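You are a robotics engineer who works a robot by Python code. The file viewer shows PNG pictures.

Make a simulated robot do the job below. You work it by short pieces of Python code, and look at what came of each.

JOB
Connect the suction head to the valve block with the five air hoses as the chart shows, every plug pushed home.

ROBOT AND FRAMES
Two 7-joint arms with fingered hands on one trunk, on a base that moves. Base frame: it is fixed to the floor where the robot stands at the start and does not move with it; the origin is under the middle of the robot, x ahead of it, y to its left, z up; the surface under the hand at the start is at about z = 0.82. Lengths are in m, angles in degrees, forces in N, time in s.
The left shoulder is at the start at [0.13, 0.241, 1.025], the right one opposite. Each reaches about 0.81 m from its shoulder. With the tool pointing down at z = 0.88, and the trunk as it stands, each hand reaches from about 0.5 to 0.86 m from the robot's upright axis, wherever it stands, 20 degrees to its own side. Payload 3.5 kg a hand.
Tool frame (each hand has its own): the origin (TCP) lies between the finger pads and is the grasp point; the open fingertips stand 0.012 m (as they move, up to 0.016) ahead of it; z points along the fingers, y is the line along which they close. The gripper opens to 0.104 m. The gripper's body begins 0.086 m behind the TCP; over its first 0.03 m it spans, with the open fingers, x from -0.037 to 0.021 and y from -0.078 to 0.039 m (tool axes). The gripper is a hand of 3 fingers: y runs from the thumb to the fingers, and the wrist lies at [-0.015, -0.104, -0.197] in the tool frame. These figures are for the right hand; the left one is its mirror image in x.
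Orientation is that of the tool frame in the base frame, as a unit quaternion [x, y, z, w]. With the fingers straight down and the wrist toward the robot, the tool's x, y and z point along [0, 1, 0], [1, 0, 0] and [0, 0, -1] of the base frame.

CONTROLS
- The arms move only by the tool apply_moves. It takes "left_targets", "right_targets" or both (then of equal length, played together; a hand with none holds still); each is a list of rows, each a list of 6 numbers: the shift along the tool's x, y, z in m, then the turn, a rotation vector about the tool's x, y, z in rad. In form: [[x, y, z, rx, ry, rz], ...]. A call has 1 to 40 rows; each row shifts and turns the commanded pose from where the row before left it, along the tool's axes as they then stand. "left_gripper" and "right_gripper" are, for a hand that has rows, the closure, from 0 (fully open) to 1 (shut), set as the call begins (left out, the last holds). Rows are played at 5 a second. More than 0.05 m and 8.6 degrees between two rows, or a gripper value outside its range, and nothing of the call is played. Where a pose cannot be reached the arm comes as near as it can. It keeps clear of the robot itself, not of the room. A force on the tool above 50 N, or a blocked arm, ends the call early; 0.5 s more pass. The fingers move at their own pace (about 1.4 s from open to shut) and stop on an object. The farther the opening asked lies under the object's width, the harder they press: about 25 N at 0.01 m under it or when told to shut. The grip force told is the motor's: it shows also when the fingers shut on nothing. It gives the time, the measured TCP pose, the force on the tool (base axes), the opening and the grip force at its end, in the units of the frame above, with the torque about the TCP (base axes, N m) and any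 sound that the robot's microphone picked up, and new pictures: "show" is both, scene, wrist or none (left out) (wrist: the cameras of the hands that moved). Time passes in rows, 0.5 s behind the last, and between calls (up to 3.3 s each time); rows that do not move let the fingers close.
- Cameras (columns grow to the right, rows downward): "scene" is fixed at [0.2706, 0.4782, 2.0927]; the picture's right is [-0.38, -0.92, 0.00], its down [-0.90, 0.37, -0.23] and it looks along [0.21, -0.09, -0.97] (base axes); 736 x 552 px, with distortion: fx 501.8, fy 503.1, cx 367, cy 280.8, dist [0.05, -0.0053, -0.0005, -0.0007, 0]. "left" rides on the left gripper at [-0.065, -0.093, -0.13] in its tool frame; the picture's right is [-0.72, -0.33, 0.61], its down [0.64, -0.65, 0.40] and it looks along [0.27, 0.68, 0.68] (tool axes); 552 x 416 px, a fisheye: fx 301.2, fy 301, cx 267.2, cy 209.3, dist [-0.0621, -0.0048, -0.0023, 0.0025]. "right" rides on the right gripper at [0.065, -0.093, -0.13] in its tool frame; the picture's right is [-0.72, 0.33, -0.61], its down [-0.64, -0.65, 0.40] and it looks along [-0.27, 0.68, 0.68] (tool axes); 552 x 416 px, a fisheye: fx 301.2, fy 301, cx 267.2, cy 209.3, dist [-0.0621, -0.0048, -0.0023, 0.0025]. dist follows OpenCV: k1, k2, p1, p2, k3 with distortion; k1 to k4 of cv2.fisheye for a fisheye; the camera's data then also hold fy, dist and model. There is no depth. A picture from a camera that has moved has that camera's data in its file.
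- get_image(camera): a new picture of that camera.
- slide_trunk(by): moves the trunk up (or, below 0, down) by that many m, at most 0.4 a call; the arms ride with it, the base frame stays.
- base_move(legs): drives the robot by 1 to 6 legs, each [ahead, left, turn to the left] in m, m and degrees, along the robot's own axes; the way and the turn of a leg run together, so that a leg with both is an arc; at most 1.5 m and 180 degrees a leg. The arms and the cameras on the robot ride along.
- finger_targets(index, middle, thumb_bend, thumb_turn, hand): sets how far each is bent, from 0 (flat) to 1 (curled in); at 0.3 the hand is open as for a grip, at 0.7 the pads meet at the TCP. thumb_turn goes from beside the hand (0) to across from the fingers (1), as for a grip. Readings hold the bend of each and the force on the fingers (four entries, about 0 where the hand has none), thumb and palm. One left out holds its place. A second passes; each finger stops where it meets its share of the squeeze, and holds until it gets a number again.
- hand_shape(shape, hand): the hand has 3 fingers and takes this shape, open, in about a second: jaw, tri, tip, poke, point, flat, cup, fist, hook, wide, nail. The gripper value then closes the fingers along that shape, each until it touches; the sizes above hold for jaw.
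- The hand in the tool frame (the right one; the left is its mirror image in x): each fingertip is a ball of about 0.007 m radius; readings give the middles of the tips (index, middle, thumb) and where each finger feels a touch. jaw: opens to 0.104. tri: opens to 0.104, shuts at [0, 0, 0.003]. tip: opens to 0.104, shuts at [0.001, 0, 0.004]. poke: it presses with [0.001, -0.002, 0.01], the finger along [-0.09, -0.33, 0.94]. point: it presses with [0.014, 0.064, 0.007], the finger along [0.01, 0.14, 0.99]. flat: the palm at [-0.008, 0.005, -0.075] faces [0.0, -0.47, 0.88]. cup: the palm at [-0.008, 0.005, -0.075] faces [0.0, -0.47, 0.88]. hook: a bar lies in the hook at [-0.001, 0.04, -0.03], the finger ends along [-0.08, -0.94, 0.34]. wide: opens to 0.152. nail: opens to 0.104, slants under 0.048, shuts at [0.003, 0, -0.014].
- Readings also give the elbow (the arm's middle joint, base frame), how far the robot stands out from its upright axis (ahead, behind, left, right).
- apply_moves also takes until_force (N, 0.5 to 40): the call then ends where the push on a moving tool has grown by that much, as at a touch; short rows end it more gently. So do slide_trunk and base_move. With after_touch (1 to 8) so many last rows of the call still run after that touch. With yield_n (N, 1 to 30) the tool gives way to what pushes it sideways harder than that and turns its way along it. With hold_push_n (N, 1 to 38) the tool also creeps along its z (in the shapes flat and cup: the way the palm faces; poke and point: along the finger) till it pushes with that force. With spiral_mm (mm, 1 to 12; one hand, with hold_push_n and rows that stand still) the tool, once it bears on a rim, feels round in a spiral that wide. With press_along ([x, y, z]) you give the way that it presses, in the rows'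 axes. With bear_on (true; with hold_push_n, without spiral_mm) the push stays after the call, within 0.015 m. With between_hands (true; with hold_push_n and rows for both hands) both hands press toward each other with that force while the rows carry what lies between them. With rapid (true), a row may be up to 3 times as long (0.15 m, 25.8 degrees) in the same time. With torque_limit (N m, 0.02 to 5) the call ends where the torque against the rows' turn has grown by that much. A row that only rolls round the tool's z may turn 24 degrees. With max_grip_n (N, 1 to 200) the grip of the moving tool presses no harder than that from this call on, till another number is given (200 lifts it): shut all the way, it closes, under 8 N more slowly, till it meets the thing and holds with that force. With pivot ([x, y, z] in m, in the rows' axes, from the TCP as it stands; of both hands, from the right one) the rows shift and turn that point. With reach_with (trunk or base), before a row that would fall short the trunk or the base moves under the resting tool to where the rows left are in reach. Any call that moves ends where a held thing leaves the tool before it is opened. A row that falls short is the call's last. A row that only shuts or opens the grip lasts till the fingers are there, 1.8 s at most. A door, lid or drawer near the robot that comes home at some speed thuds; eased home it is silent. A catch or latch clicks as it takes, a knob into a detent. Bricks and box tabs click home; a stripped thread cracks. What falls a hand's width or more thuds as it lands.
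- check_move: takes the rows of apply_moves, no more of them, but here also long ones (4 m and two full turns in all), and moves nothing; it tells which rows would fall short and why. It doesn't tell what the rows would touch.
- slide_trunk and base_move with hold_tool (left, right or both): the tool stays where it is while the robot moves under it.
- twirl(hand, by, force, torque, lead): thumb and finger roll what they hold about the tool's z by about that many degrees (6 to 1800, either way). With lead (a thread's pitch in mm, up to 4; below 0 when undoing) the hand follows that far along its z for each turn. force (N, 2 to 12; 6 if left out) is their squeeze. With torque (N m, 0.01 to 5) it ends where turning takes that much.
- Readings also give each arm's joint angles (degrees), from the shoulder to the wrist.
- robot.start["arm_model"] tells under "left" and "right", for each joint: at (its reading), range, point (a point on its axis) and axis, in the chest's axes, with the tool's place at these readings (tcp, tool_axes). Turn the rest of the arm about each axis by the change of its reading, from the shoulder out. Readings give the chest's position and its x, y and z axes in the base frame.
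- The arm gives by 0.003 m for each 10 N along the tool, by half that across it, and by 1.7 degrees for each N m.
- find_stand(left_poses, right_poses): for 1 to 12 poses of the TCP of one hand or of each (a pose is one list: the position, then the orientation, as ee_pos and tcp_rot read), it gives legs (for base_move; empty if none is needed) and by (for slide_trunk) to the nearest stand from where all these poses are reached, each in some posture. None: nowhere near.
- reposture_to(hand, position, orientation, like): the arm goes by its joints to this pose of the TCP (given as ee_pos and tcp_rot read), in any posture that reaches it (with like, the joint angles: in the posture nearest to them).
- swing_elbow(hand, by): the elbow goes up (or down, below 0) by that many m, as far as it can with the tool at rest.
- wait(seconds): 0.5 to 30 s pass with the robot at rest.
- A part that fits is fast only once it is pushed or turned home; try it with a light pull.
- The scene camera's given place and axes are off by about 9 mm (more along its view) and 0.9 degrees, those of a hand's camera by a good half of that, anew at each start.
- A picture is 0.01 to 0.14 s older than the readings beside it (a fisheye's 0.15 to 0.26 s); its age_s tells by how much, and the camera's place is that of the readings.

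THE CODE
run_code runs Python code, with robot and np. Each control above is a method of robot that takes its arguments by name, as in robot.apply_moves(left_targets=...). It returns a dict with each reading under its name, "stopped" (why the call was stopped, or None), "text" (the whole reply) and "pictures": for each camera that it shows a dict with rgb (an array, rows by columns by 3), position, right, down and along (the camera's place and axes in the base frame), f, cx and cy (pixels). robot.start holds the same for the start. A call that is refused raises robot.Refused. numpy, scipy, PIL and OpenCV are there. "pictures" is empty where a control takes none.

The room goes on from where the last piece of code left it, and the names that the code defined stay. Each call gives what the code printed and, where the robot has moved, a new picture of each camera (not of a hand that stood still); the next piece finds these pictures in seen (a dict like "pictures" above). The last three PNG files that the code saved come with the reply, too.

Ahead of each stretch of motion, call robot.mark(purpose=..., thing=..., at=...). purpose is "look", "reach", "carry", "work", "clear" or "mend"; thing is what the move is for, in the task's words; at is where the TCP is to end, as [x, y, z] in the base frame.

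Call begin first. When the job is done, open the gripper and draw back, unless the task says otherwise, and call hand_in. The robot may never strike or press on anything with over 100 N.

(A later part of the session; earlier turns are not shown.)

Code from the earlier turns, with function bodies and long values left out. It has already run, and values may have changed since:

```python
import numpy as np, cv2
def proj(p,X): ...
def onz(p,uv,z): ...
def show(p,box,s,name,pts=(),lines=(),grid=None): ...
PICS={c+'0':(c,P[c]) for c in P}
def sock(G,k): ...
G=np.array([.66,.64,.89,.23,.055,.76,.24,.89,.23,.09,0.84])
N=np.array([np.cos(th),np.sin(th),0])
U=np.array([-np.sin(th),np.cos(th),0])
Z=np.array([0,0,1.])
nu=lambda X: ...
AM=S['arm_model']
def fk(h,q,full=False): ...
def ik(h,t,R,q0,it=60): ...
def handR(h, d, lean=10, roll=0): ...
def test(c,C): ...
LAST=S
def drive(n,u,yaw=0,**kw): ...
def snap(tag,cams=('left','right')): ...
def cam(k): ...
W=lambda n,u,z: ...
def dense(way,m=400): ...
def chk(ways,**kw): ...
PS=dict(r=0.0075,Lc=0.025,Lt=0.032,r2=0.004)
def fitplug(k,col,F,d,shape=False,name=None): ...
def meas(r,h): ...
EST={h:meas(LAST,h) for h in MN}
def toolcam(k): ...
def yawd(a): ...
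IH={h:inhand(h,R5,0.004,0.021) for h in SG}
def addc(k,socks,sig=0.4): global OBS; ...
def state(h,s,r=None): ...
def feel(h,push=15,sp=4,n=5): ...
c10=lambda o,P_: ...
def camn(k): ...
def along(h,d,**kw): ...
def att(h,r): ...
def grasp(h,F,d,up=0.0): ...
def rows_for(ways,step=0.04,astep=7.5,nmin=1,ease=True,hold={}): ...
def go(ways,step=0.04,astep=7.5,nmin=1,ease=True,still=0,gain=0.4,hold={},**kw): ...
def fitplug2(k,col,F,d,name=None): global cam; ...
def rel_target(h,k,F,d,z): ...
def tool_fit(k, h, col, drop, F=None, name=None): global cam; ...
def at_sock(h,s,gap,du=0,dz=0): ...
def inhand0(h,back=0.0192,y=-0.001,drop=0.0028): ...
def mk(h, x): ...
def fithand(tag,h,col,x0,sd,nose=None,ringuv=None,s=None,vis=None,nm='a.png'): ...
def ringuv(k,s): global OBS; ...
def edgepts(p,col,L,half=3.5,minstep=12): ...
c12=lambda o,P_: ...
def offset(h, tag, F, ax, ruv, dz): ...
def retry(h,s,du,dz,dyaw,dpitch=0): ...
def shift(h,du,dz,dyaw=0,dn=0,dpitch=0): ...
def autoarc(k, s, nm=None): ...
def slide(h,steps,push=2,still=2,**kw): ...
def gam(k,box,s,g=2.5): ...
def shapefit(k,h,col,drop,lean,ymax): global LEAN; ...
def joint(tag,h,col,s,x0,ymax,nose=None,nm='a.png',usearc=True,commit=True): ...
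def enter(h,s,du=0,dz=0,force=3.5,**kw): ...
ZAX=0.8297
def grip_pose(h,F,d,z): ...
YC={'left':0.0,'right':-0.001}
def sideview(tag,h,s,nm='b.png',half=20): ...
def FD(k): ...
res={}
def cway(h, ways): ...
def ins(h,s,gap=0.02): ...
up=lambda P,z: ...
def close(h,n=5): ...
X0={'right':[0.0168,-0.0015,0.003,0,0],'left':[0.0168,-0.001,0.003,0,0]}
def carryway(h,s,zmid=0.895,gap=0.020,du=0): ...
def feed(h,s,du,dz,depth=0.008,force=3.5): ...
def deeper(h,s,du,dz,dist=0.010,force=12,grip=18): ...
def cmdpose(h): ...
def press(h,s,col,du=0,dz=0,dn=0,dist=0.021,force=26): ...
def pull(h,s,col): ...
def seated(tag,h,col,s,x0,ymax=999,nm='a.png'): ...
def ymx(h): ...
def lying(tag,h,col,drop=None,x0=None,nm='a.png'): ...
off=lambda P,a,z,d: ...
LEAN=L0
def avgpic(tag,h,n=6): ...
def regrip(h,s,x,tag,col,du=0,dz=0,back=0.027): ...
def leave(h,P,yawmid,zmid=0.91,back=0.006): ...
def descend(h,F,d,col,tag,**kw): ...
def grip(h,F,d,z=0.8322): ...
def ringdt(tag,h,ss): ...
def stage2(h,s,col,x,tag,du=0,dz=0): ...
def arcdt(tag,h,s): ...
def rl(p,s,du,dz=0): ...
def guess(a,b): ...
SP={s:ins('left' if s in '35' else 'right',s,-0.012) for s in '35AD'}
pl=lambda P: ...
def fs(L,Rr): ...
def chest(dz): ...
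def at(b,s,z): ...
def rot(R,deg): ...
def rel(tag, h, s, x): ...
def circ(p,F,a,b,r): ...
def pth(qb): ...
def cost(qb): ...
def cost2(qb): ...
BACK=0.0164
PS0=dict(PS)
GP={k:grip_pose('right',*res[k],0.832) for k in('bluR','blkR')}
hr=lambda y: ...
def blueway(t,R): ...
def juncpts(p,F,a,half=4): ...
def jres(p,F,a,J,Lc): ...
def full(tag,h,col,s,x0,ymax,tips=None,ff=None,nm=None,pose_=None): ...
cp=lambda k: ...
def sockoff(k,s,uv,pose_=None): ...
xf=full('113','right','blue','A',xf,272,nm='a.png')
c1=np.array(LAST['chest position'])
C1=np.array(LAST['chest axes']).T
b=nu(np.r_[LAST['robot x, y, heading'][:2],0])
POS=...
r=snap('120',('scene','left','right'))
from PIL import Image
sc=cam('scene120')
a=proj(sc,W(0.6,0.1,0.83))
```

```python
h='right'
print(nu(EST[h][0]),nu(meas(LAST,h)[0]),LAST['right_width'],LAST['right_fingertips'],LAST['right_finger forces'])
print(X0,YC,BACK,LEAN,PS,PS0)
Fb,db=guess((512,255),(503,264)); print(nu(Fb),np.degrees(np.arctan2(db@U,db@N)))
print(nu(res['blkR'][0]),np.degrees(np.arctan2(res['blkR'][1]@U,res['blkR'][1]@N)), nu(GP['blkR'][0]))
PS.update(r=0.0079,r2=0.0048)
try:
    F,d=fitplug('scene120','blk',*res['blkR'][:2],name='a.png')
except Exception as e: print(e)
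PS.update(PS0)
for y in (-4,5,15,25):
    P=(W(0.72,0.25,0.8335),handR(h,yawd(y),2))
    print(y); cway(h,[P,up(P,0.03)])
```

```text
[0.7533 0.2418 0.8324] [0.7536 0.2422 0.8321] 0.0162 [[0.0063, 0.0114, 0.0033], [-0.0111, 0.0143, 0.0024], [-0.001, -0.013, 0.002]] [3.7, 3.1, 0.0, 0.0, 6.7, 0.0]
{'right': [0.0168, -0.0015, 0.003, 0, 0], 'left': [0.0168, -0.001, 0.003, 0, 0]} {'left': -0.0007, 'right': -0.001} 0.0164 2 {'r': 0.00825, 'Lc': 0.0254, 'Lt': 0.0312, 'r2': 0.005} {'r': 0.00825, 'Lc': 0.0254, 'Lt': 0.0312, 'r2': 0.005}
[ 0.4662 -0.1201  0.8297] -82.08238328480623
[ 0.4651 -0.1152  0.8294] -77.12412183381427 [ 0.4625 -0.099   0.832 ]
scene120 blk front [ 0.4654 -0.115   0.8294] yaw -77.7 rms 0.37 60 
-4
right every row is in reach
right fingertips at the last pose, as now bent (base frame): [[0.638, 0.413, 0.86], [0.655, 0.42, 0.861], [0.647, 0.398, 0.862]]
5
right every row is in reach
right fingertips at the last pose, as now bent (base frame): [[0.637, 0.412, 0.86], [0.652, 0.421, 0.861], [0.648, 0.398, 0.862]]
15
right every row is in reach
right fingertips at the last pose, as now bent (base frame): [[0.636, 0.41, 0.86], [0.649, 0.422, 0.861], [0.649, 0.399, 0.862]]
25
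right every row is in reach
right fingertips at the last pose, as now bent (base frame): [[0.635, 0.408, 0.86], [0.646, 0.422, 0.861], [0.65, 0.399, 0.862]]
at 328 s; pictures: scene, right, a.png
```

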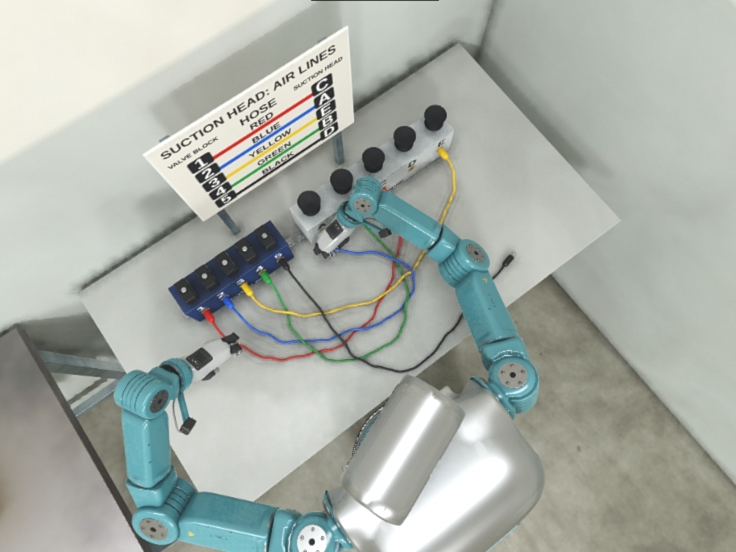

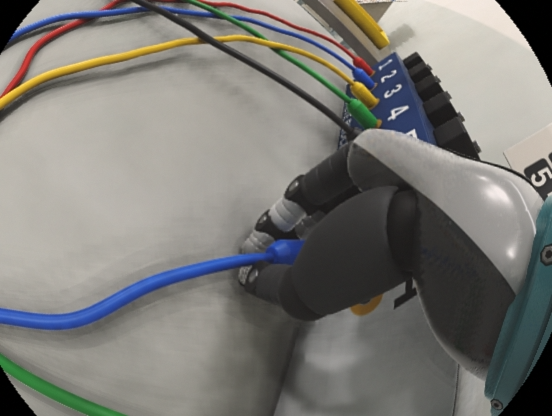

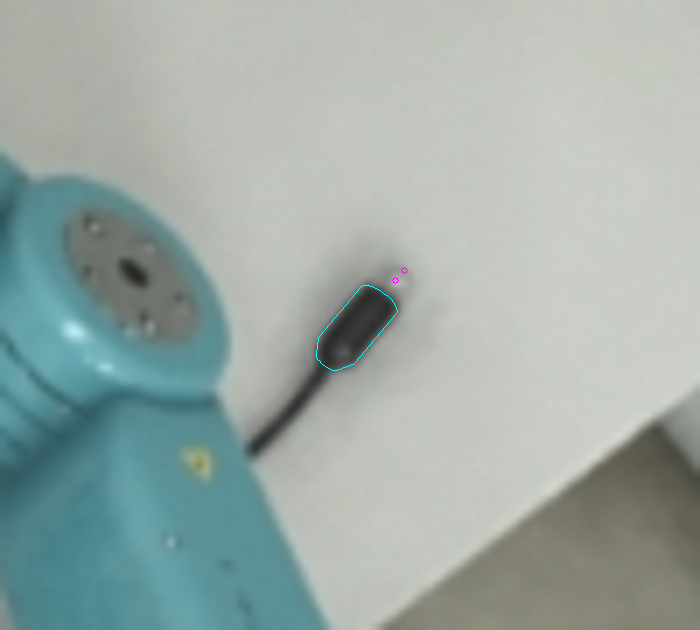

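```python
print([k for k in LAST if 'chest' in k], LAST.get('chest'))
h='right'
P=(W(0.718,0.246,0.8335),handR(h,yawd(15),2))
robot.mark(purpose='mend',thing='slide the askew blue plug back from the head and lay it down',at=P[0].tolist())
r=go({h:[P]},step=0.012,astep=6,ease=False,until_force=12)
print(r[h+'_fingertips'],r[h+'_finger forces'])
```

```text
['chest position', 'chest axes'] None
t 330.1 stopped: None | base [0.0309, 0.3987, 12.8] trunk [-0.136, 0.618]
  left nuz [0.6398 0.5953 0.9995] F [-0.  -0.6  0.1] w 0.0385 g 0.0 q [96, 48, -41, 99, 104, -97, -24] elb [0.46 0.83 1.01]
  right nuz [0.7177 0.2468 0.8338] F [-0.7  1.  -0.1] w 0.0077 g 5.9 q [84, 25, -46, 70, 92, -97, -67] elb [0.51 0.03 0.94]
  > right joints allow a turn about the tool's z of: [240.0, -50.0]
  > stops so far: 1, the hardest at 54 N
  err right [ 0.4  0.7 -0.1] [ 0.17 -0.5   0.17] ff [0.0, 0.3, 0.0, 0.0, 0.0, 0.0]
[[0.0059, 0.0069, 0.0027], [-0.0112, 0.0098, 0.0029], [0.0009, -0.0053, 0.0012]] [0.0, 0.3, 0.0, 0.0, 0.0, 0.0]
at 330 s; pictures: scene, right
```

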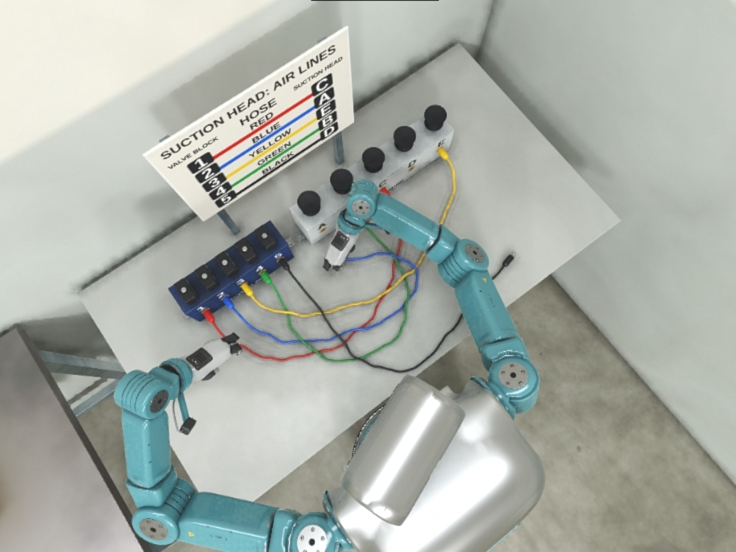

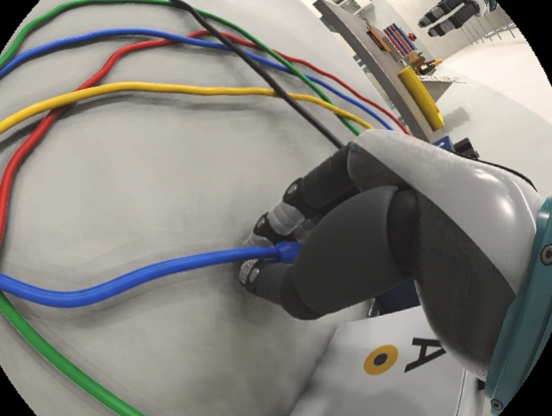

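```python
r=snap('121',('right','left'))
p=PICS['right121'][1]
show(p,(220,200,340,300),9,'a.png',grid=10)
p=PICS['left121'][1]
show(p,(200,100,290,190),10,'b.png',grid=10)
print(r.get('right_width'))
```

```text
None
at 330 s; pictures: a.png, b.png
```

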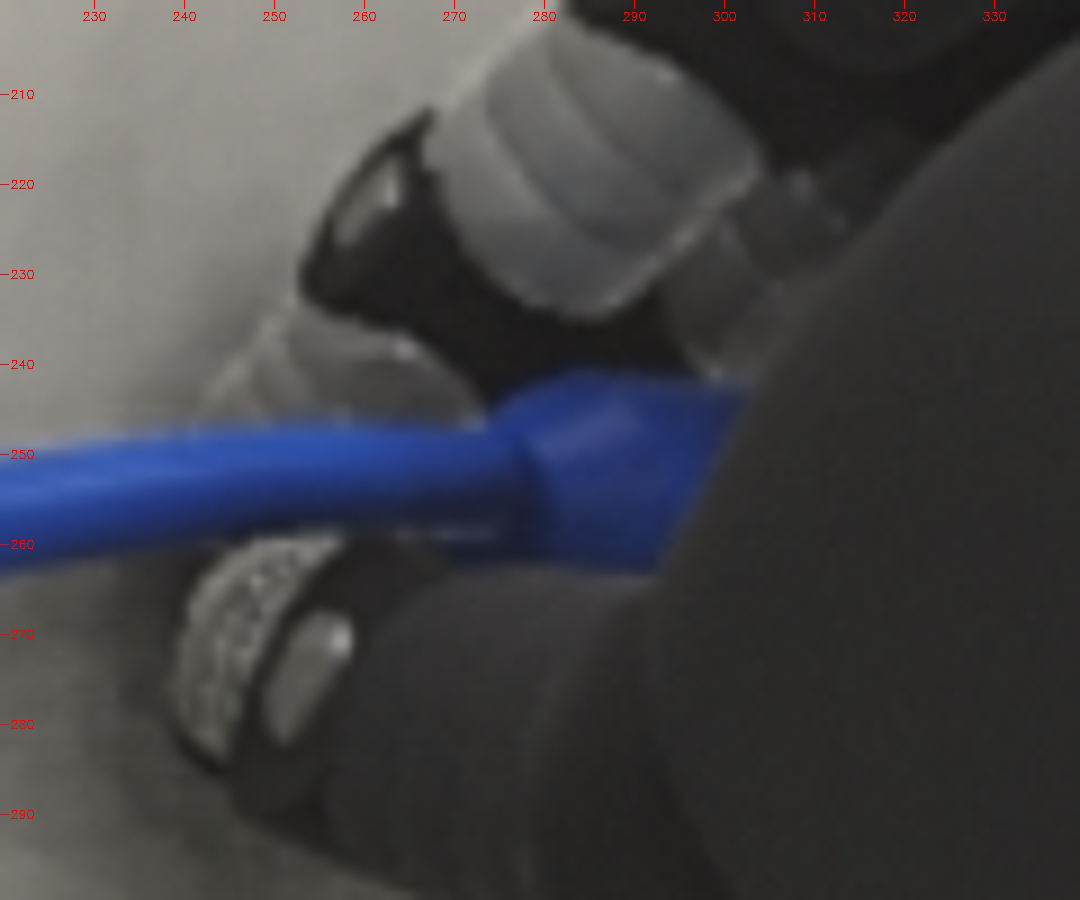

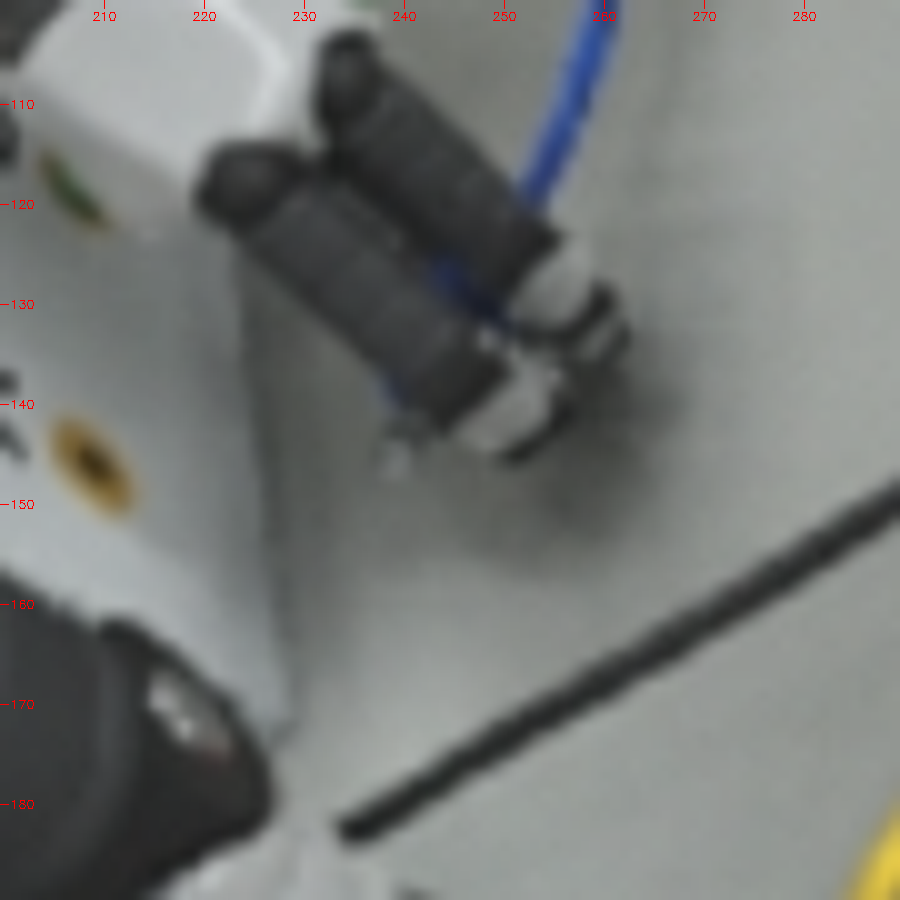

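```python
h='right'
Fk,dk=F,d   # black plug, fresh fit
print(nu(Fk))
PK=grip_pose(h,Fk,dk,0.8314); PH=up(PK,0.024)
t,R=EST[h]
way=[(t+0.045*Z,R),(W(0.60,0.09,0.915),handR(h,yawd(-32),2)),(PH[0]+0.03*Z+0.01*U,handR(h,yawd(-73),2)),PH]
rw=chk({h:way},hold={h:4})
c=np.array(LAST['chest position']); C=np.array(LAST['chest axes']).T
q=np.array(LAST['right_joint angles'])
print(np.round(C,2), np.linalg.norm(c+C@fk(h,q)[0]-t))
T_,R_=dense([EST[h]]+way,12)
for a,b in zip(T_,R_.as_matrix()):
    q,e,m,el=ik(h,C.T@(a-c),C.T@b,q); print(nu(a).round(3),q.round(),round(e,4),round(m),nu(c+C@el).round(2))
```

```text
[ 0.4654 -0.115   0.8294]
21 rows: every row is in reach
right fingertips at the last pose, as now bent (base frame): [[0.477, 0.015, 0.853], [0.487, 0.001, 0.853], [0.469, 0.005, 0.855]]
[[ 0.93 -0.22  0.29]
 [ 0.21  0.98  0.07]
 [-0.29  0.    0.96]] 0.0007179563783584451
[0.718 0.246 0.833] [ 94.  30. -67.  69. 107. -86. -69.] 0.0 29 [0.51 0.01 0.99]
[0.718 0.246 0.879] [100.  30. -68.  69. 111. -88. -66.] 0.0 27 [0.52 0.01 1.01]
[0.707 0.232 0.893] [ 99.  37. -66.  80. 108. -83. -53.] 0.0 32 [ 0.5  -0.02  1.01]
[0.68  0.196 0.904] [ 98.  48. -64.  93. 107. -79. -40.] 0.0 36 [ 0.46 -0.07  1.01]
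[0.646 0.151 0.911] [ 96.  61. -61. 105. 106. -76. -30.] 0.0 39 [ 0.41 -0.11  1.02]
[0.612 0.106 0.915] [ 92.  73. -57. 115. 106. -73. -22.] 0.0 29 [ 0.35 -0.14  1.02]
[0.582 0.068 0.915] [ 86.  85. -52. 121. 106. -69. -18.] 0.0 23 [ 0.29 -0.16  1.04]
[0.548 0.026 0.912] [ 85.  99. -54. 126. 110. -63. -19.] 0.0 18 [ 0.22 -0.16  1.06]
[ 0.513 -0.016  0.907] [ 95. 111. -66. 129. 111. -61. -20.] 0.0 15 [ 0.16 -0.15  1.06]
[ 0.483 -0.053  0.9  ] [103. 119. -74. 129. 109. -62. -20.] 0.0 15 [ 0.12 -0.13  1.05]
[ 0.465 -0.082  0.889] [105. 125. -78. 129. 106. -61. -17.] 0.0 15 [ 0.09 -0.12  1.05]
[ 0.463 -0.099  0.855] [100. 127. -83. 130. 100. -52. -12.] 0.0 14 [ 0.08 -0.11  1.06]
at 330 s; pictures: scene
```

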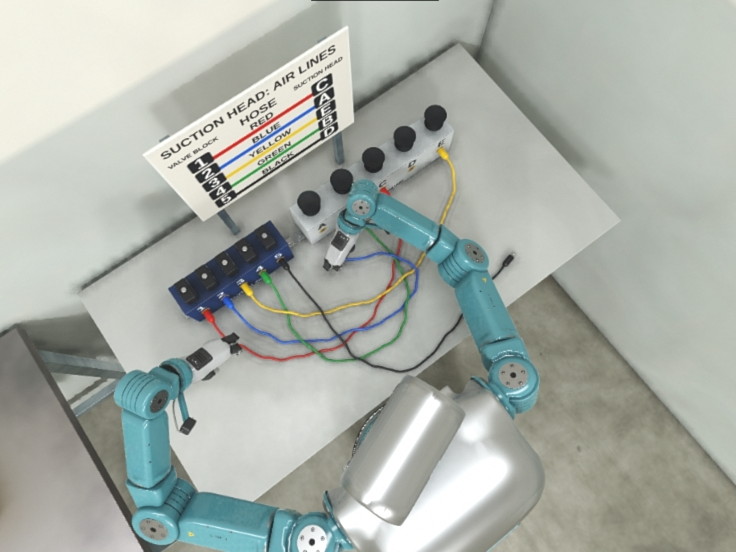

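```python
h='right'
t,R=EST[h]
robot.mark(purpose='clear',thing='let go of the blue plug',at=(t+0.045*Z).tolist())
r=go({h:[(t+0.045*Z,R)]},step=0.02,ease=False,hold={h:3},right_gripper=0.62,max_grip_n=10)
print(r[h+'_fingertips'],r[h+'_finger forces'])
```

```text
t 332.7 stopped: None | base [0.0309, 0.3987, 12.8] trunk [-0.136, 0.618]
  left nuz [0.6399 0.5952 0.9995] F [-0.1 -0.3 -0.4] w 0.0385 g 0.1 q [96, 48, -41, 99, 104, -97, -24] elb [0.46 0.83 1.01]
  right nuz [0.7191 0.245  0.8787] F [ 0.3  0.8 -0.5] w 0.0391 g 0.1 q [89, 24, -45, 69, 93, -101, -64] elb [0.52 0.04 0.96]
  > right joints allow a turn about the tool's z of: [250.0, -40.0]
  > stops so far: 1, the hardest at 54 N
  err right [ 1.3 -1.7 -0.3] [ 0.06 -0.13  0.04] ff [0.0, 0.0, 0.0, 0.0, 0.1, 0.1]
[[0.0057, 0.0271, 0.0041], [-0.011, 0.0272, 0.0042], [0.0002, -0.0286, 0.0021]] [0.0, 0.0, 0.0, 0.0, 0.1, 0.1]
at 333 s; pictures: scene, right
```

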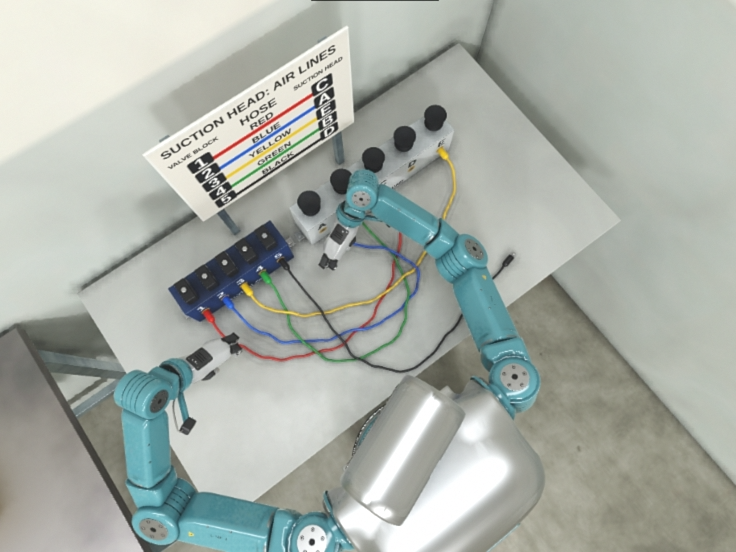

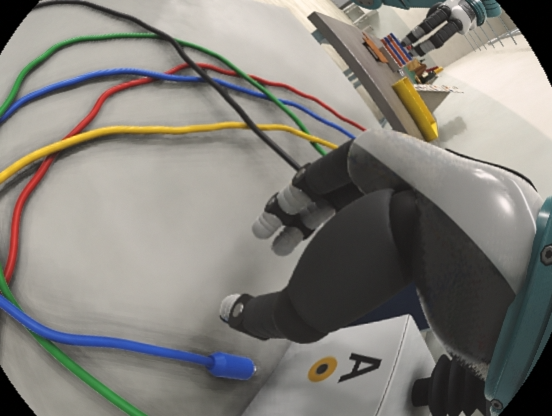

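```python
r=snap('122',('right','left','scene'))
p=cam('right122')
A=onz(p,np.array([253,370.]),ZAX); B=onz(p,np.array([212,363.]),ZAX); dd=A-B; dd/=np.linalg.norm(dd)
print(nu(A),nu(B),np.degrees(np.arctan2(dd@U,dd@N)))
Fb,db=fitplug('right122','blu',A,dd,name='a.png')
Image.fromarray(PICS['left122'][1]['rgb']).resize((1104,832)).save('c.png')
```

```text
[0.7848 0.2216 0.8297] [0.7568 0.2033 0.8297] 33.13101340954806
right122 blu front [0.7794 0.219  0.8294] yaw 34.0 rms 0.45 209
at 333 s; pictures: a.png, c.png
```

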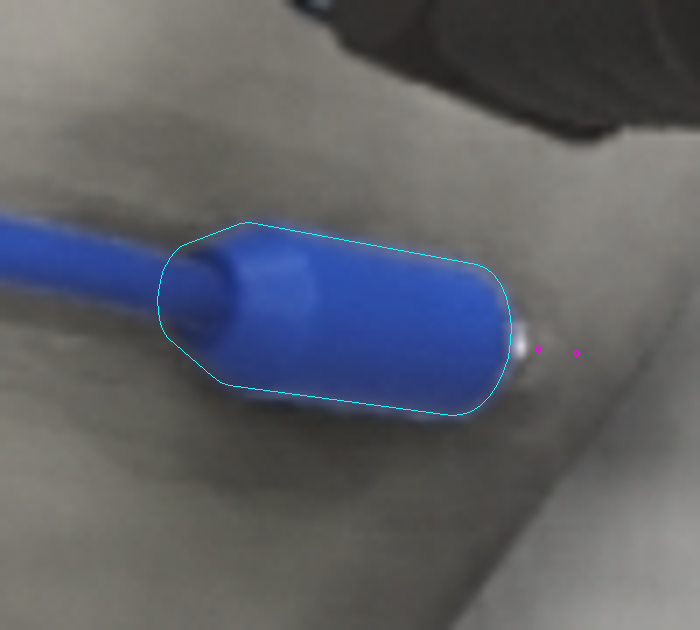

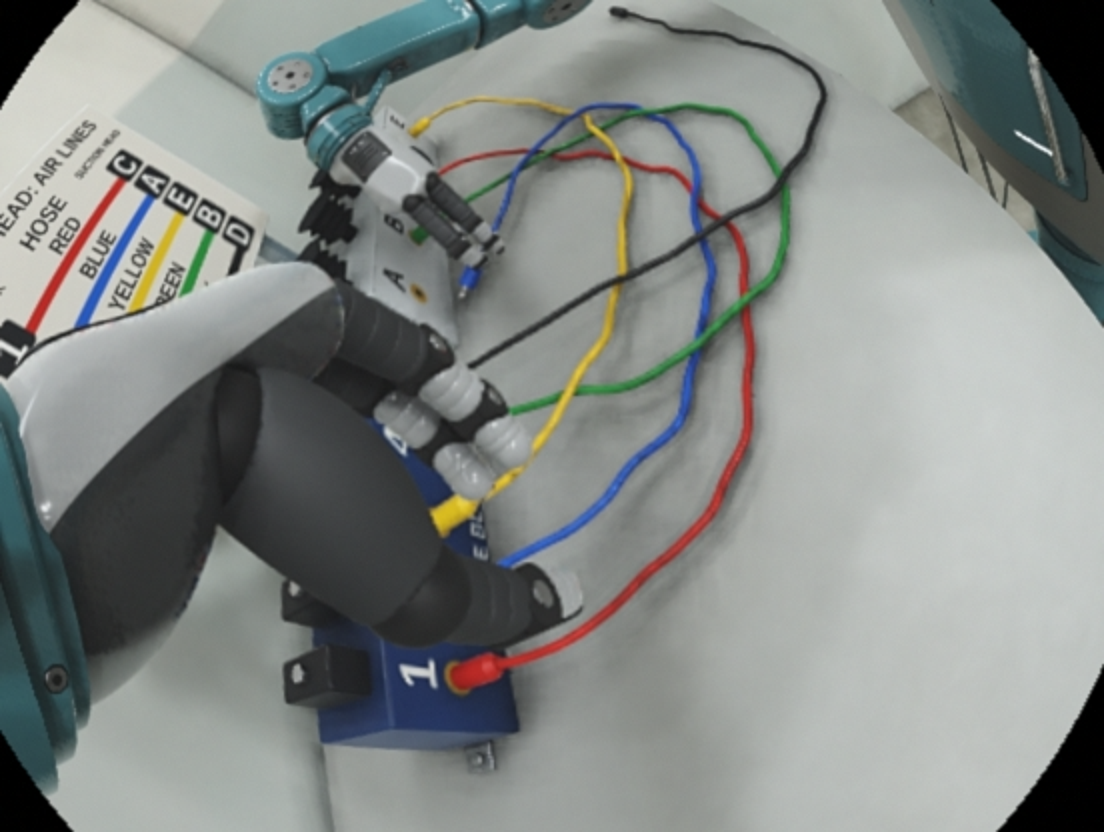

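```python
h='right'
BL=(Fb,db)
t,R=EST[h]
way=[(W(0.70,0.222,0.90),handR(h,yawd(8),2)),(W(0.60,0.09,0.915),handR(h,yawd(-32),2)),(PH[0]+0.03*Z+0.01*U,handR(h,yawd(-73),2)),PH]
rw=rows_for({h:way}); c=robot.check_move(**rw); print(c['text'])
if 'every row is in reach' in c['text']:
    robot.mark(purpose='reach',thing='free plug of the black hose',at=PK[0].tolist())
    r=go({h:way},still=2)
    PS.update(r=0.0079,r2=0.0048)
    snap('123',(h,))
    t,R=EST[h]; Ft=R.T@(Fk-t); print(Ft)
    F2,d2,_=lying('123',h,'blk'); print(nu(F2),np.degrees(np.arctan2(d2@U,d2@N)))
```

```text
every row is in reach
right fingertips at the last pose, as now bent (base frame): [[0.494, 0.025, 0.852], [0.502, 0.009, 0.853], [0.447, -0.004, 0.854]]
t 336.4 stopped: None | base [0.0308, 0.3987, 12.8] trunk [-0.136, 0.618]
  left nuz [0.6397 0.5952 0.9996] F [-0.3 -0.9 -0.2] w 0.0385 g 0.1 q [96, 48, -41, 99, 105, -98, -24] elb [0.46 0.83 1.01]
  right nuz [ 0.461  -0.0976  0.8579] F [ 0.4 -0.3  0.5] w 0.0391 g 0.1 q [66, 134, -69, 130, 119, -29, -25] elb [ 0.11 -0.09  1.17]
  > right joints allow a turn about the tool's z of: [10.0, -120.0]
  > stops so far: 1, the hardest at 54 N
  err right [-1.5  1.1  2. ] [-0.08  0.22  0.05] ff [0.0, 0.1, 0.0, 0.0, 0.1, 0.1]
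[-0.016  -0.0005  0.0274]
right123 back 16.3 side -1.1 yaw 0.4 (drop 26.5) 0.09 91
[ 0.4648 -0.1144  0.8297] -77.25631080780754
at 336 s; pictures: scene, right, a.png
```

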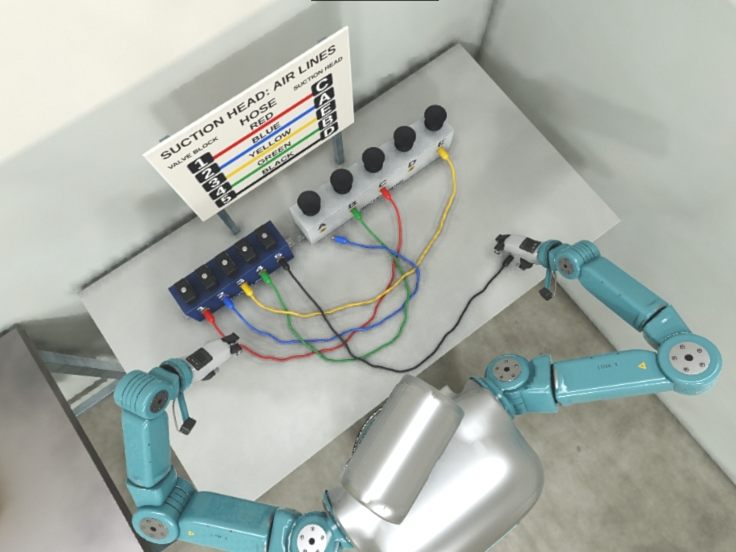

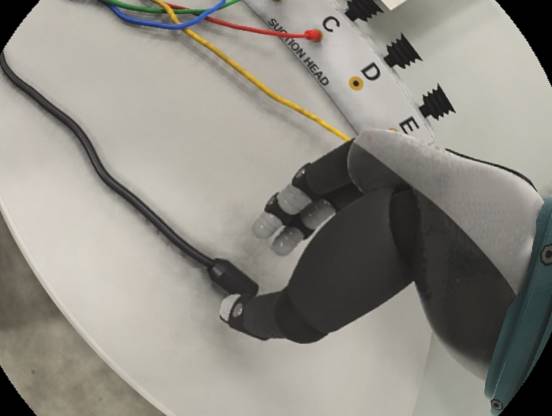

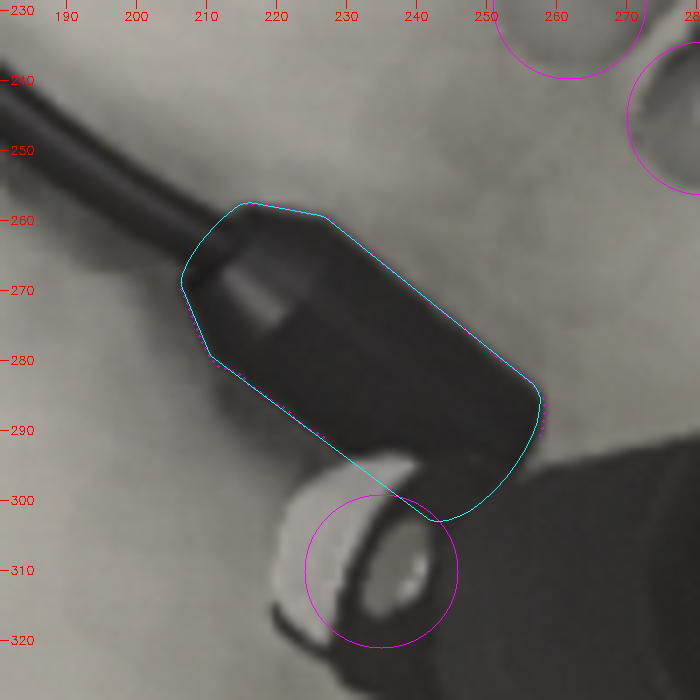

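```python
c0=np.array(LAST['chest position']); C0=np.array(LAST['chest axes']).T
x,y,hd=LAST['robot x, y, heading']; b0=np.array([x,y,0]); print(nu(b0),[ (k,LAST[k]) for k in LAST if 'stands' in k])
POS={'right':[('blk',*PK),('Dapp',*ins('right','D',0.04)),('D',*ins('right','D',0.005))],'left':[('blue20',*grip_pose('left',BL[0],yawd(20),0.832)),('blue34',*grip_pose('left',BL[0],yawd(34),0.832)),('A',*ins('left','A',0.02)),('Ah',*ins('left','A',0.005))]}
for n_ in(0.12,0.135):
  for u_ in(0.382,0.33,0.29,0.25,0.21,0.18):
    print(n_,u_); test(c0+W(n_,u_,0)-b0,C0)
for l in (AM['right']['range'],): print(l)
```

```text
[0.1196 0.3816 0.    ] [('stands out', [0.565, 0.24, 0.529, 0.563])]
0.12 0.382
   blk:13 Dapp:X4 D:X30 
   blue20:1 blue34:5 A:X21 Ah:X32 
0.12 0.33
   blk:3 Dapp:15 D:X14 
   blue20:17 blue34:18 A:12 Ah:X7 
0.12 0.29
   blk:X31 Dapp:19 D:13 
   blue20:25 blue34:26 A:22 Ah:17 
0.12 0.25
   blk:X84 Dapp:22 D:18 
   blue20:32 blue34:33 A:29 Ah:25 
0.12 0.21
   blk:X137 Dapp:25 D:22 
   blue20:38 blue34:39 A:35 Ah:32 
0.12 0.18
   blk:X175 Dapp:27 D:24 
   blue20:42 blue34:44 A:34 Ah:32 
0.135 0.382
   blk:12 Dapp:10 D:X24 
   blue20:7 blue34:9 A:X8 Ah:X21 
0.135 0.33
   blk:1 Dapp:17 D:10 
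   blue20:19 blue34:20 A:17 Ah:12 
0.135 0.29
   blk:X43 Dapp:20 D:16 
   blue20:27 blue34:28 A:25 Ah:22 
0.135 0.25
   blk:X98 Dapp:24 D:20 
   blue20:34 blue34:35 A:32 Ah:29 
0.135 0.21
   blk:X155 Dapp:26 D:23 
   blue20:40 blue34:41 A:36 Ah:35 
0.135 0.18
   blk:X199 Dapp:28 D:25 
   blue20:44 blue34:46 A:35 Ah:34 
[[-66.0, 170.0], [-23.0, 147.0], [-147.0, 147.0], [2.0, 144.0], [-164.0, 164.0], [-115.0, 115.0], [-172.0, 172.0]]
at 336 s; pictures: none, as the robot has not moved
```

```python
h='right'
robot.mark(purpose='reach',thing='free plug of the black hose',at=grip_pose(h,F2,d2,0.8314)[0].tolist())
F3,d3=descend(h,F2,d2,'blk','124')
for u_ in(0.26,0.24,0.22):
    c=c0+W(0.13,u_,0)-b0
    for g in(0.04,0.005):
        t,R=ins('right','D',g); q,e,m,el=ik('right',C0.T@(t-c),C0.T@R,[84,25,-46,70,92,-97,-67]); print(u_,g,q.round(),round(e,4),round(m))
```

```text
t 337.9 stopped: None | base [0.0309, 0.3987, 12.8] trunk [-0.136, 0.618]
  left nuz [0.6397 0.5952 0.9996] F [-1.2 -0.2  0.3] w 0.0385 g 0.1 q [96, 48, -41, 99, 105, -98, -24] elb [0.46 0.83 1.01]
  right nuz [ 0.4624 -0.0985  0.833 ] F [-0.6  0.8  1.5] w 0.0391 g 0.0 q [64, 132, -72, 131, 116, -24, -24] elb [ 0.12 -0.1   1.16]
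  > right joints allow a turn about the tool's z of: [10.0, -130.0]
  > stops so far: 1, the hardest at 54 N
  err right [0.3 0.3 0.9] [-0.14  0.19 -0.16] ff [1.2, 0.1, 0.0, 0.1, 0.1, 0.1]
right124 back 16.2 side -1.9 yaw -0.3 (drop 2.1) 0.2 119
[ 0.4639 -0.1143  0.8297] -77.6 [[0.0057, 0.0271, 0.0041], [-0.011, 0.0272, 0.0042], [0.0002, -0.0286, 0.0021]] [1.2, 0.1, 0.0, 0.1, 0.1, 0.1]
0.26 0.04 [ 99.  46. -65.  62. 111. -92. -73.] 0.0 23
0.26 0.005 [102.  36. -65.  43. 108. -96. -81.] 0.0 19
0.24 0.04 [ 98.  45. -65.  64. 111. -90. -70.] 0.0 25
0.24 0.005 [101.  36. -65.  47. 108. -94. -78.] 0.0 21
0.22 0.04 [ 98.  44. -65.  67. 110. -89. -67.] 0.0 26
0.22 0.005 [101.  36. -64.  50. 107. -92. -75.] 0.0 23
at 338 s; pictures: scene, right, a.png
```

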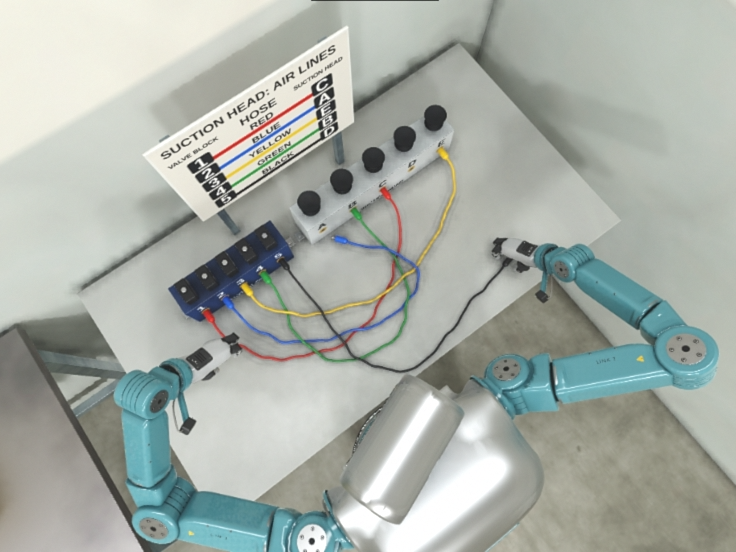

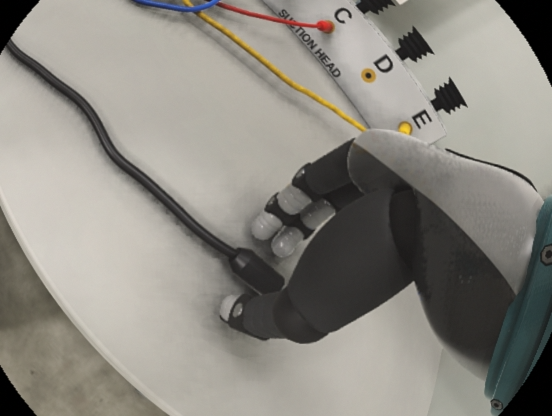

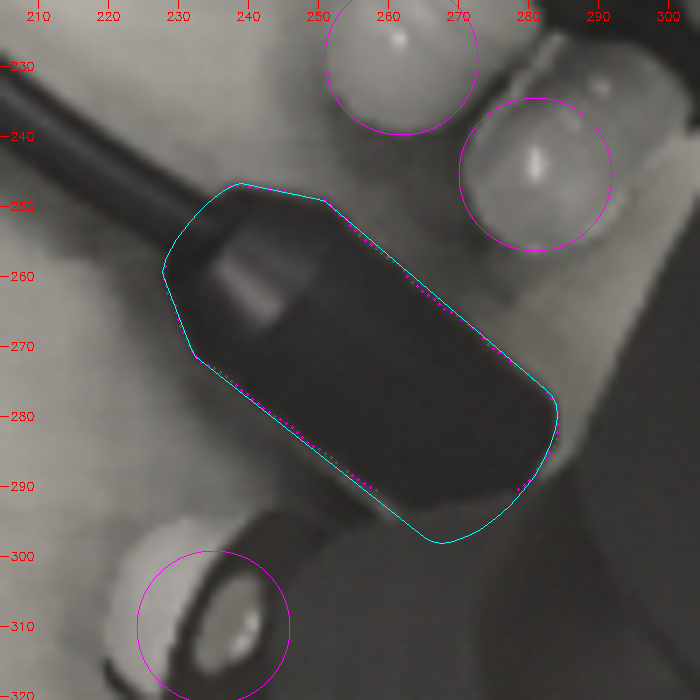

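```python
def ringoff(tag,h,s,fn=None):
    k=h+tag; uv=(fn or ringuv)(k,s); p=toolcam(k); t,R=EST[h]; S_=(sock(G,s)-t)@R
    J=np.array([(proj(p,S_+0.001*(R.T@v))-proj(p,S_)) for v in(N,U,Z)]).T; d=uv-proj(p,S_)
    o=np.linalg.solve(J[:,1:],d); print(k,s,'uv',np.round(uv,1),'px',d.round(2),'-> du,dz',o.round(2),'per n',np.linalg.solve(J[:,1:],-J[:,0]).round(2)); return o*1e-3
ringoff('124','right','D')
h='right'; t,R=EST[h]
M=(W(0.625,0.03,0.912),handR(h,yawd(-25),2))
wayK=[(t+0.008*Z,R),(t+W(0.012,0.008,0.04),handR(h,yawd(-73),2)),(W(0.545,-0.03,0.908),handR(h,yawd(-52),2)),M]
rw=chk({h:wayK},step=0.04,astep=8)
```

```text
right124 D [-1.4 -0.9]
right124 D uv [368.   75.1] px [-0.84 -1.04] -> du,dz [ 1.95 -0.06] per n [ 0.02 -0.19]
10 rows: every row is in reach
right fingertips at the last pose, as now bent (base frame): [[0.602, 0.197, 0.908], [0.619, 0.193, 0.908], [0.597, 0.142, 0.909]]
at 338 s; pictures: scene
```

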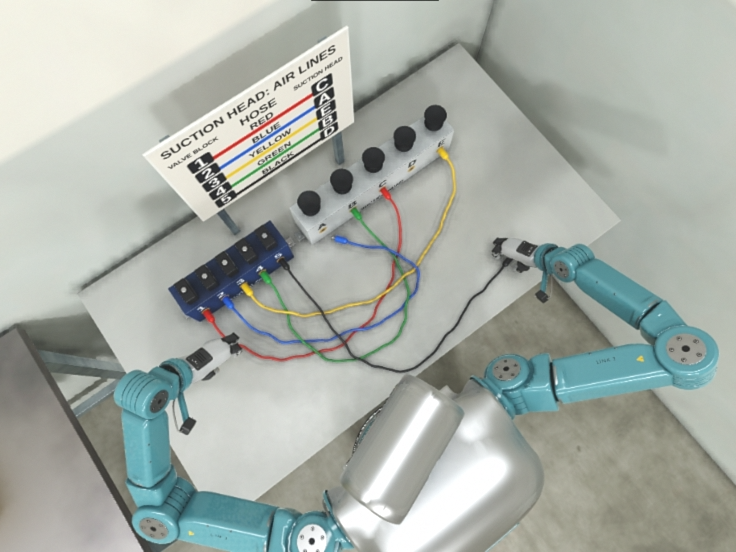

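```python
h='right'; s='D'
robot.mark(purpose='reach',thing='free plug of the black hose',at=EST[h][0].tolist())
r=close(h,5)
ok=r[h+'_grasp_force']>6 and 0.008<r[h+'_width']<0.016
snap('125',(h,)); x=seated('125',h,'blk',s,X0[h],273,nm='c.png')
ok=ok and 0.0140<x[0]<0.0190
print('ok',ok)
if ok:
    IH[h]=mk(h,[x[0],-0.0015,0.003,0,0])
    robot.mark(purpose='carry',thing='black plug to port D',at=at_sock(h,s,0.02)[0].tolist())
    r=go({h:wayK},step=0.04,astep=8)
    if not r['stopped'] and r[h+'_width']>0.008:
        r=drive(0.13,0.24)
        for hh in('left','right'): EST[hh]=meas(r,hh)
        if not r['stopped'] and r[h+'_width']>0.008:
            E=at_sock(h,s,0.055,0.0018,0.0); t,R=EST[h]
            way=[(0.4*t+0.6*E[0]+0.012*Z+0.008*U,handR(h,yawd(-8),2)),E]
            c=robot.check_move(**rows_for({h:way})); print(c['text'][:200])
            if 'every row is in reach' in c['text']:
                r=go({h:way},still=2)
                snap('126',(h,))
                try: o=ringoff('126',h,s,autoarc)
                except Exception as e: print(e); o=np.array([0.0018,0])
                if np.abs(o-[0.0018,0]).max()>0.003: o=np.array([0.0018,0])
                r=go({h:[at_sock(h,s,0.020,*o)]},step=0.018,ease=False,still=2,until_force=None) if False else go({h:[at_sock(h,s,0.020,*o)]},step=0.018,ease=False,still=2)
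                snap('127',(h,)); x=seated('127',h,'blk',s,[x[0],-0.0015,0.003,0,0],273)
                print(r[h+'_fingertips'],r[h+'_finger forces'])
```

```text
t 339.9 stopped: None | base [0.0308, 0.3987, 12.8] trunk [-0.136, 0.618]
  left nuz [0.6398 0.5953 0.9996] F [-0.3  0.4  0.5] w 0.0385 g 0.1 q [96, 48, -41, 99, 105, -98, -24] elb [0.46 0.83 1.01]
  right nuz [ 0.4622 -0.0983  0.8329] F [0.7 0.2 1.2] w 0.0109 g 10.3 q [64, 132, -72, 131, 116, -24, -24] elb [ 0.12 -0.1   1.16]
  > right joints allow a turn about the tool's z of: [10.0, -130.0]
  > stops so far: 1, the hardest at 54 N
[[0.0064, 0.0115, 0.0034], [-0.0111, 0.0117, 0.0041], [0.0, -0.0153, 0.0028]] [6.9, 4.1, 0.0, 0.0, 10.1, 0.1]
right125 back 16.9 y -1.2 drop 2.1 yaw 0.7 pitch 0.1 n 66 res 0.12
   front-socket [-337.2  -70.4  -40. ] world yaw -55.7, nose up -0.1
ok True
t 342.3 stopped: None | base [0.0308, 0.3987, 12.8] trunk [-0.136, 0.618]
  left nuz [0.6397 0.5951 0.9997] F [0.  0.1 0.1] w 0.0385 g 0.0 q [96, 48, -41, 99, 104, -97, -24] elb [0.47 0.83 1.02]
  right nuz [0.6248 0.0305 0.9129] F [-0.3  0.2  0.3] w 0.0109 g 9.9 q [68, 70, -26, 102, 105, -88, -38] elb [ 0.35 -0.14  0.98]
  > right joints allow a turn about the tool's z of: [200.0, -140.0]
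  > stops so far: 1, the hardest at 54 N
  err right [0.3 0.4 0.4] [ 0.27  0.13 -0.23] ff [6.1, 4.0, 0.0, 0.1, 9.9, 0.0]
t 343.9 stopped: None | base [0.072, 0.2682, 13.1] trunk [-0.136, 0.618]
  left nuz [0.6501 0.4552 1.0001] F [-0.1  0.2  0.3] w 0.0385 g 0.0 q [96, 48, -41, 99, 104, -97, -24] elb [0.47 0.7  1.02]
  right nuz [ 0.6348 -0.1075  0.9116] F [ 0.1  0.5 -0.7] w 0.0106 g 10.0 q [68, 70, -26, 102, 105, -87, -38] elb [ 0.36 -0.28  0.98]
  > stops so far: 1, the hardest at 54 N
every row is in reach
right fingertips at the last pose, as now bent (base frame): [[0.712, 0.134, 0.869], [0.728, 0.137, 0.869], [0.723, 0.109, 0.87]]
t 345.5 stopped: None | base [0.0691, 0.2675, 13.0] trunk [-0.136, 0.618]
  left nuz [0.6501 0.4549 1.0001] F [ 0.5 -0.   0.9] w 0.0385 g 0.2 q [96, 48, -41, 99, 104, -97, -24] elb [0.47 0.69 1.02]
  right nuz [ 0.7298 -0.0414  0.8745] F [-0.1  0.  -0.6] w 0.0106 g 10.4 q [84, 41, -39, 70, 95, -101, -65] elb [ 0.48 -0.18  0.96]
  > right joints allow a turn about the tool's z of: [250.0, -50.0]
  > stops so far: 1, the hardest at 54 N
  err right [0.  0.2 0.9] [-0.39  0.06 -0.12] ff [6.6, 3.6, 0.0, 0.0, 10.0, 0.1]
right126 D ring shift [ 3.29 -1.03] 58
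right126 D uv [331.8 331.5] px [ 3.07 -0.92] -> du,dz [0.37 2.54] per n [ 0.62 -0.92]
t 346.4 stopped: None | base [0.0691, 0.2675, 13.0] trunk [-0.136, 0.618]
  left nuz [0.6502 0.455  1.    ] F [-0.5 -0.2  0.5] w 0.0385 g 0.1 q [96, 48, -41, 99, 104, -97, -24] elb [0.47 0.69 1.02]
  right nuz [ 0.7638 -0.0424  0.8748] F [ 0.1  0.7 -0.9] w 0.0106 g 10.0 q [91, 35, -41, 55, 92, -102, -73] elb [ 0.51 -0.16  0.99]
  > right joints allow a turn about the tool's z of: [230.0, -20.0]
  > stops so far: 1, the hardest at 54 N
  err right [-1.3 -0.5 -0.7] [-0.01  0.05  0.21] ff [7.1, 3.6, 0.0, 0.1, 10.5, 0.0]
right127 back 17.2 y -1.2 drop 2.3 yaw 0.6 pitch 0.1 n 46 res 0.27
   front-socket [-20.3   0.7   2.9] world yaw 0.7, nose up -0.1
[[0.0064, 0.0115, 0.0034], [-0.0117, 0.0123, 0.0037], [0.0012, -0.0151, 0.0023]] [7.1, 3.6, 0.0, 0.1, 10.5, 0.0]
at 346 s; pictures: scene, right, left, c.png, a.png
```

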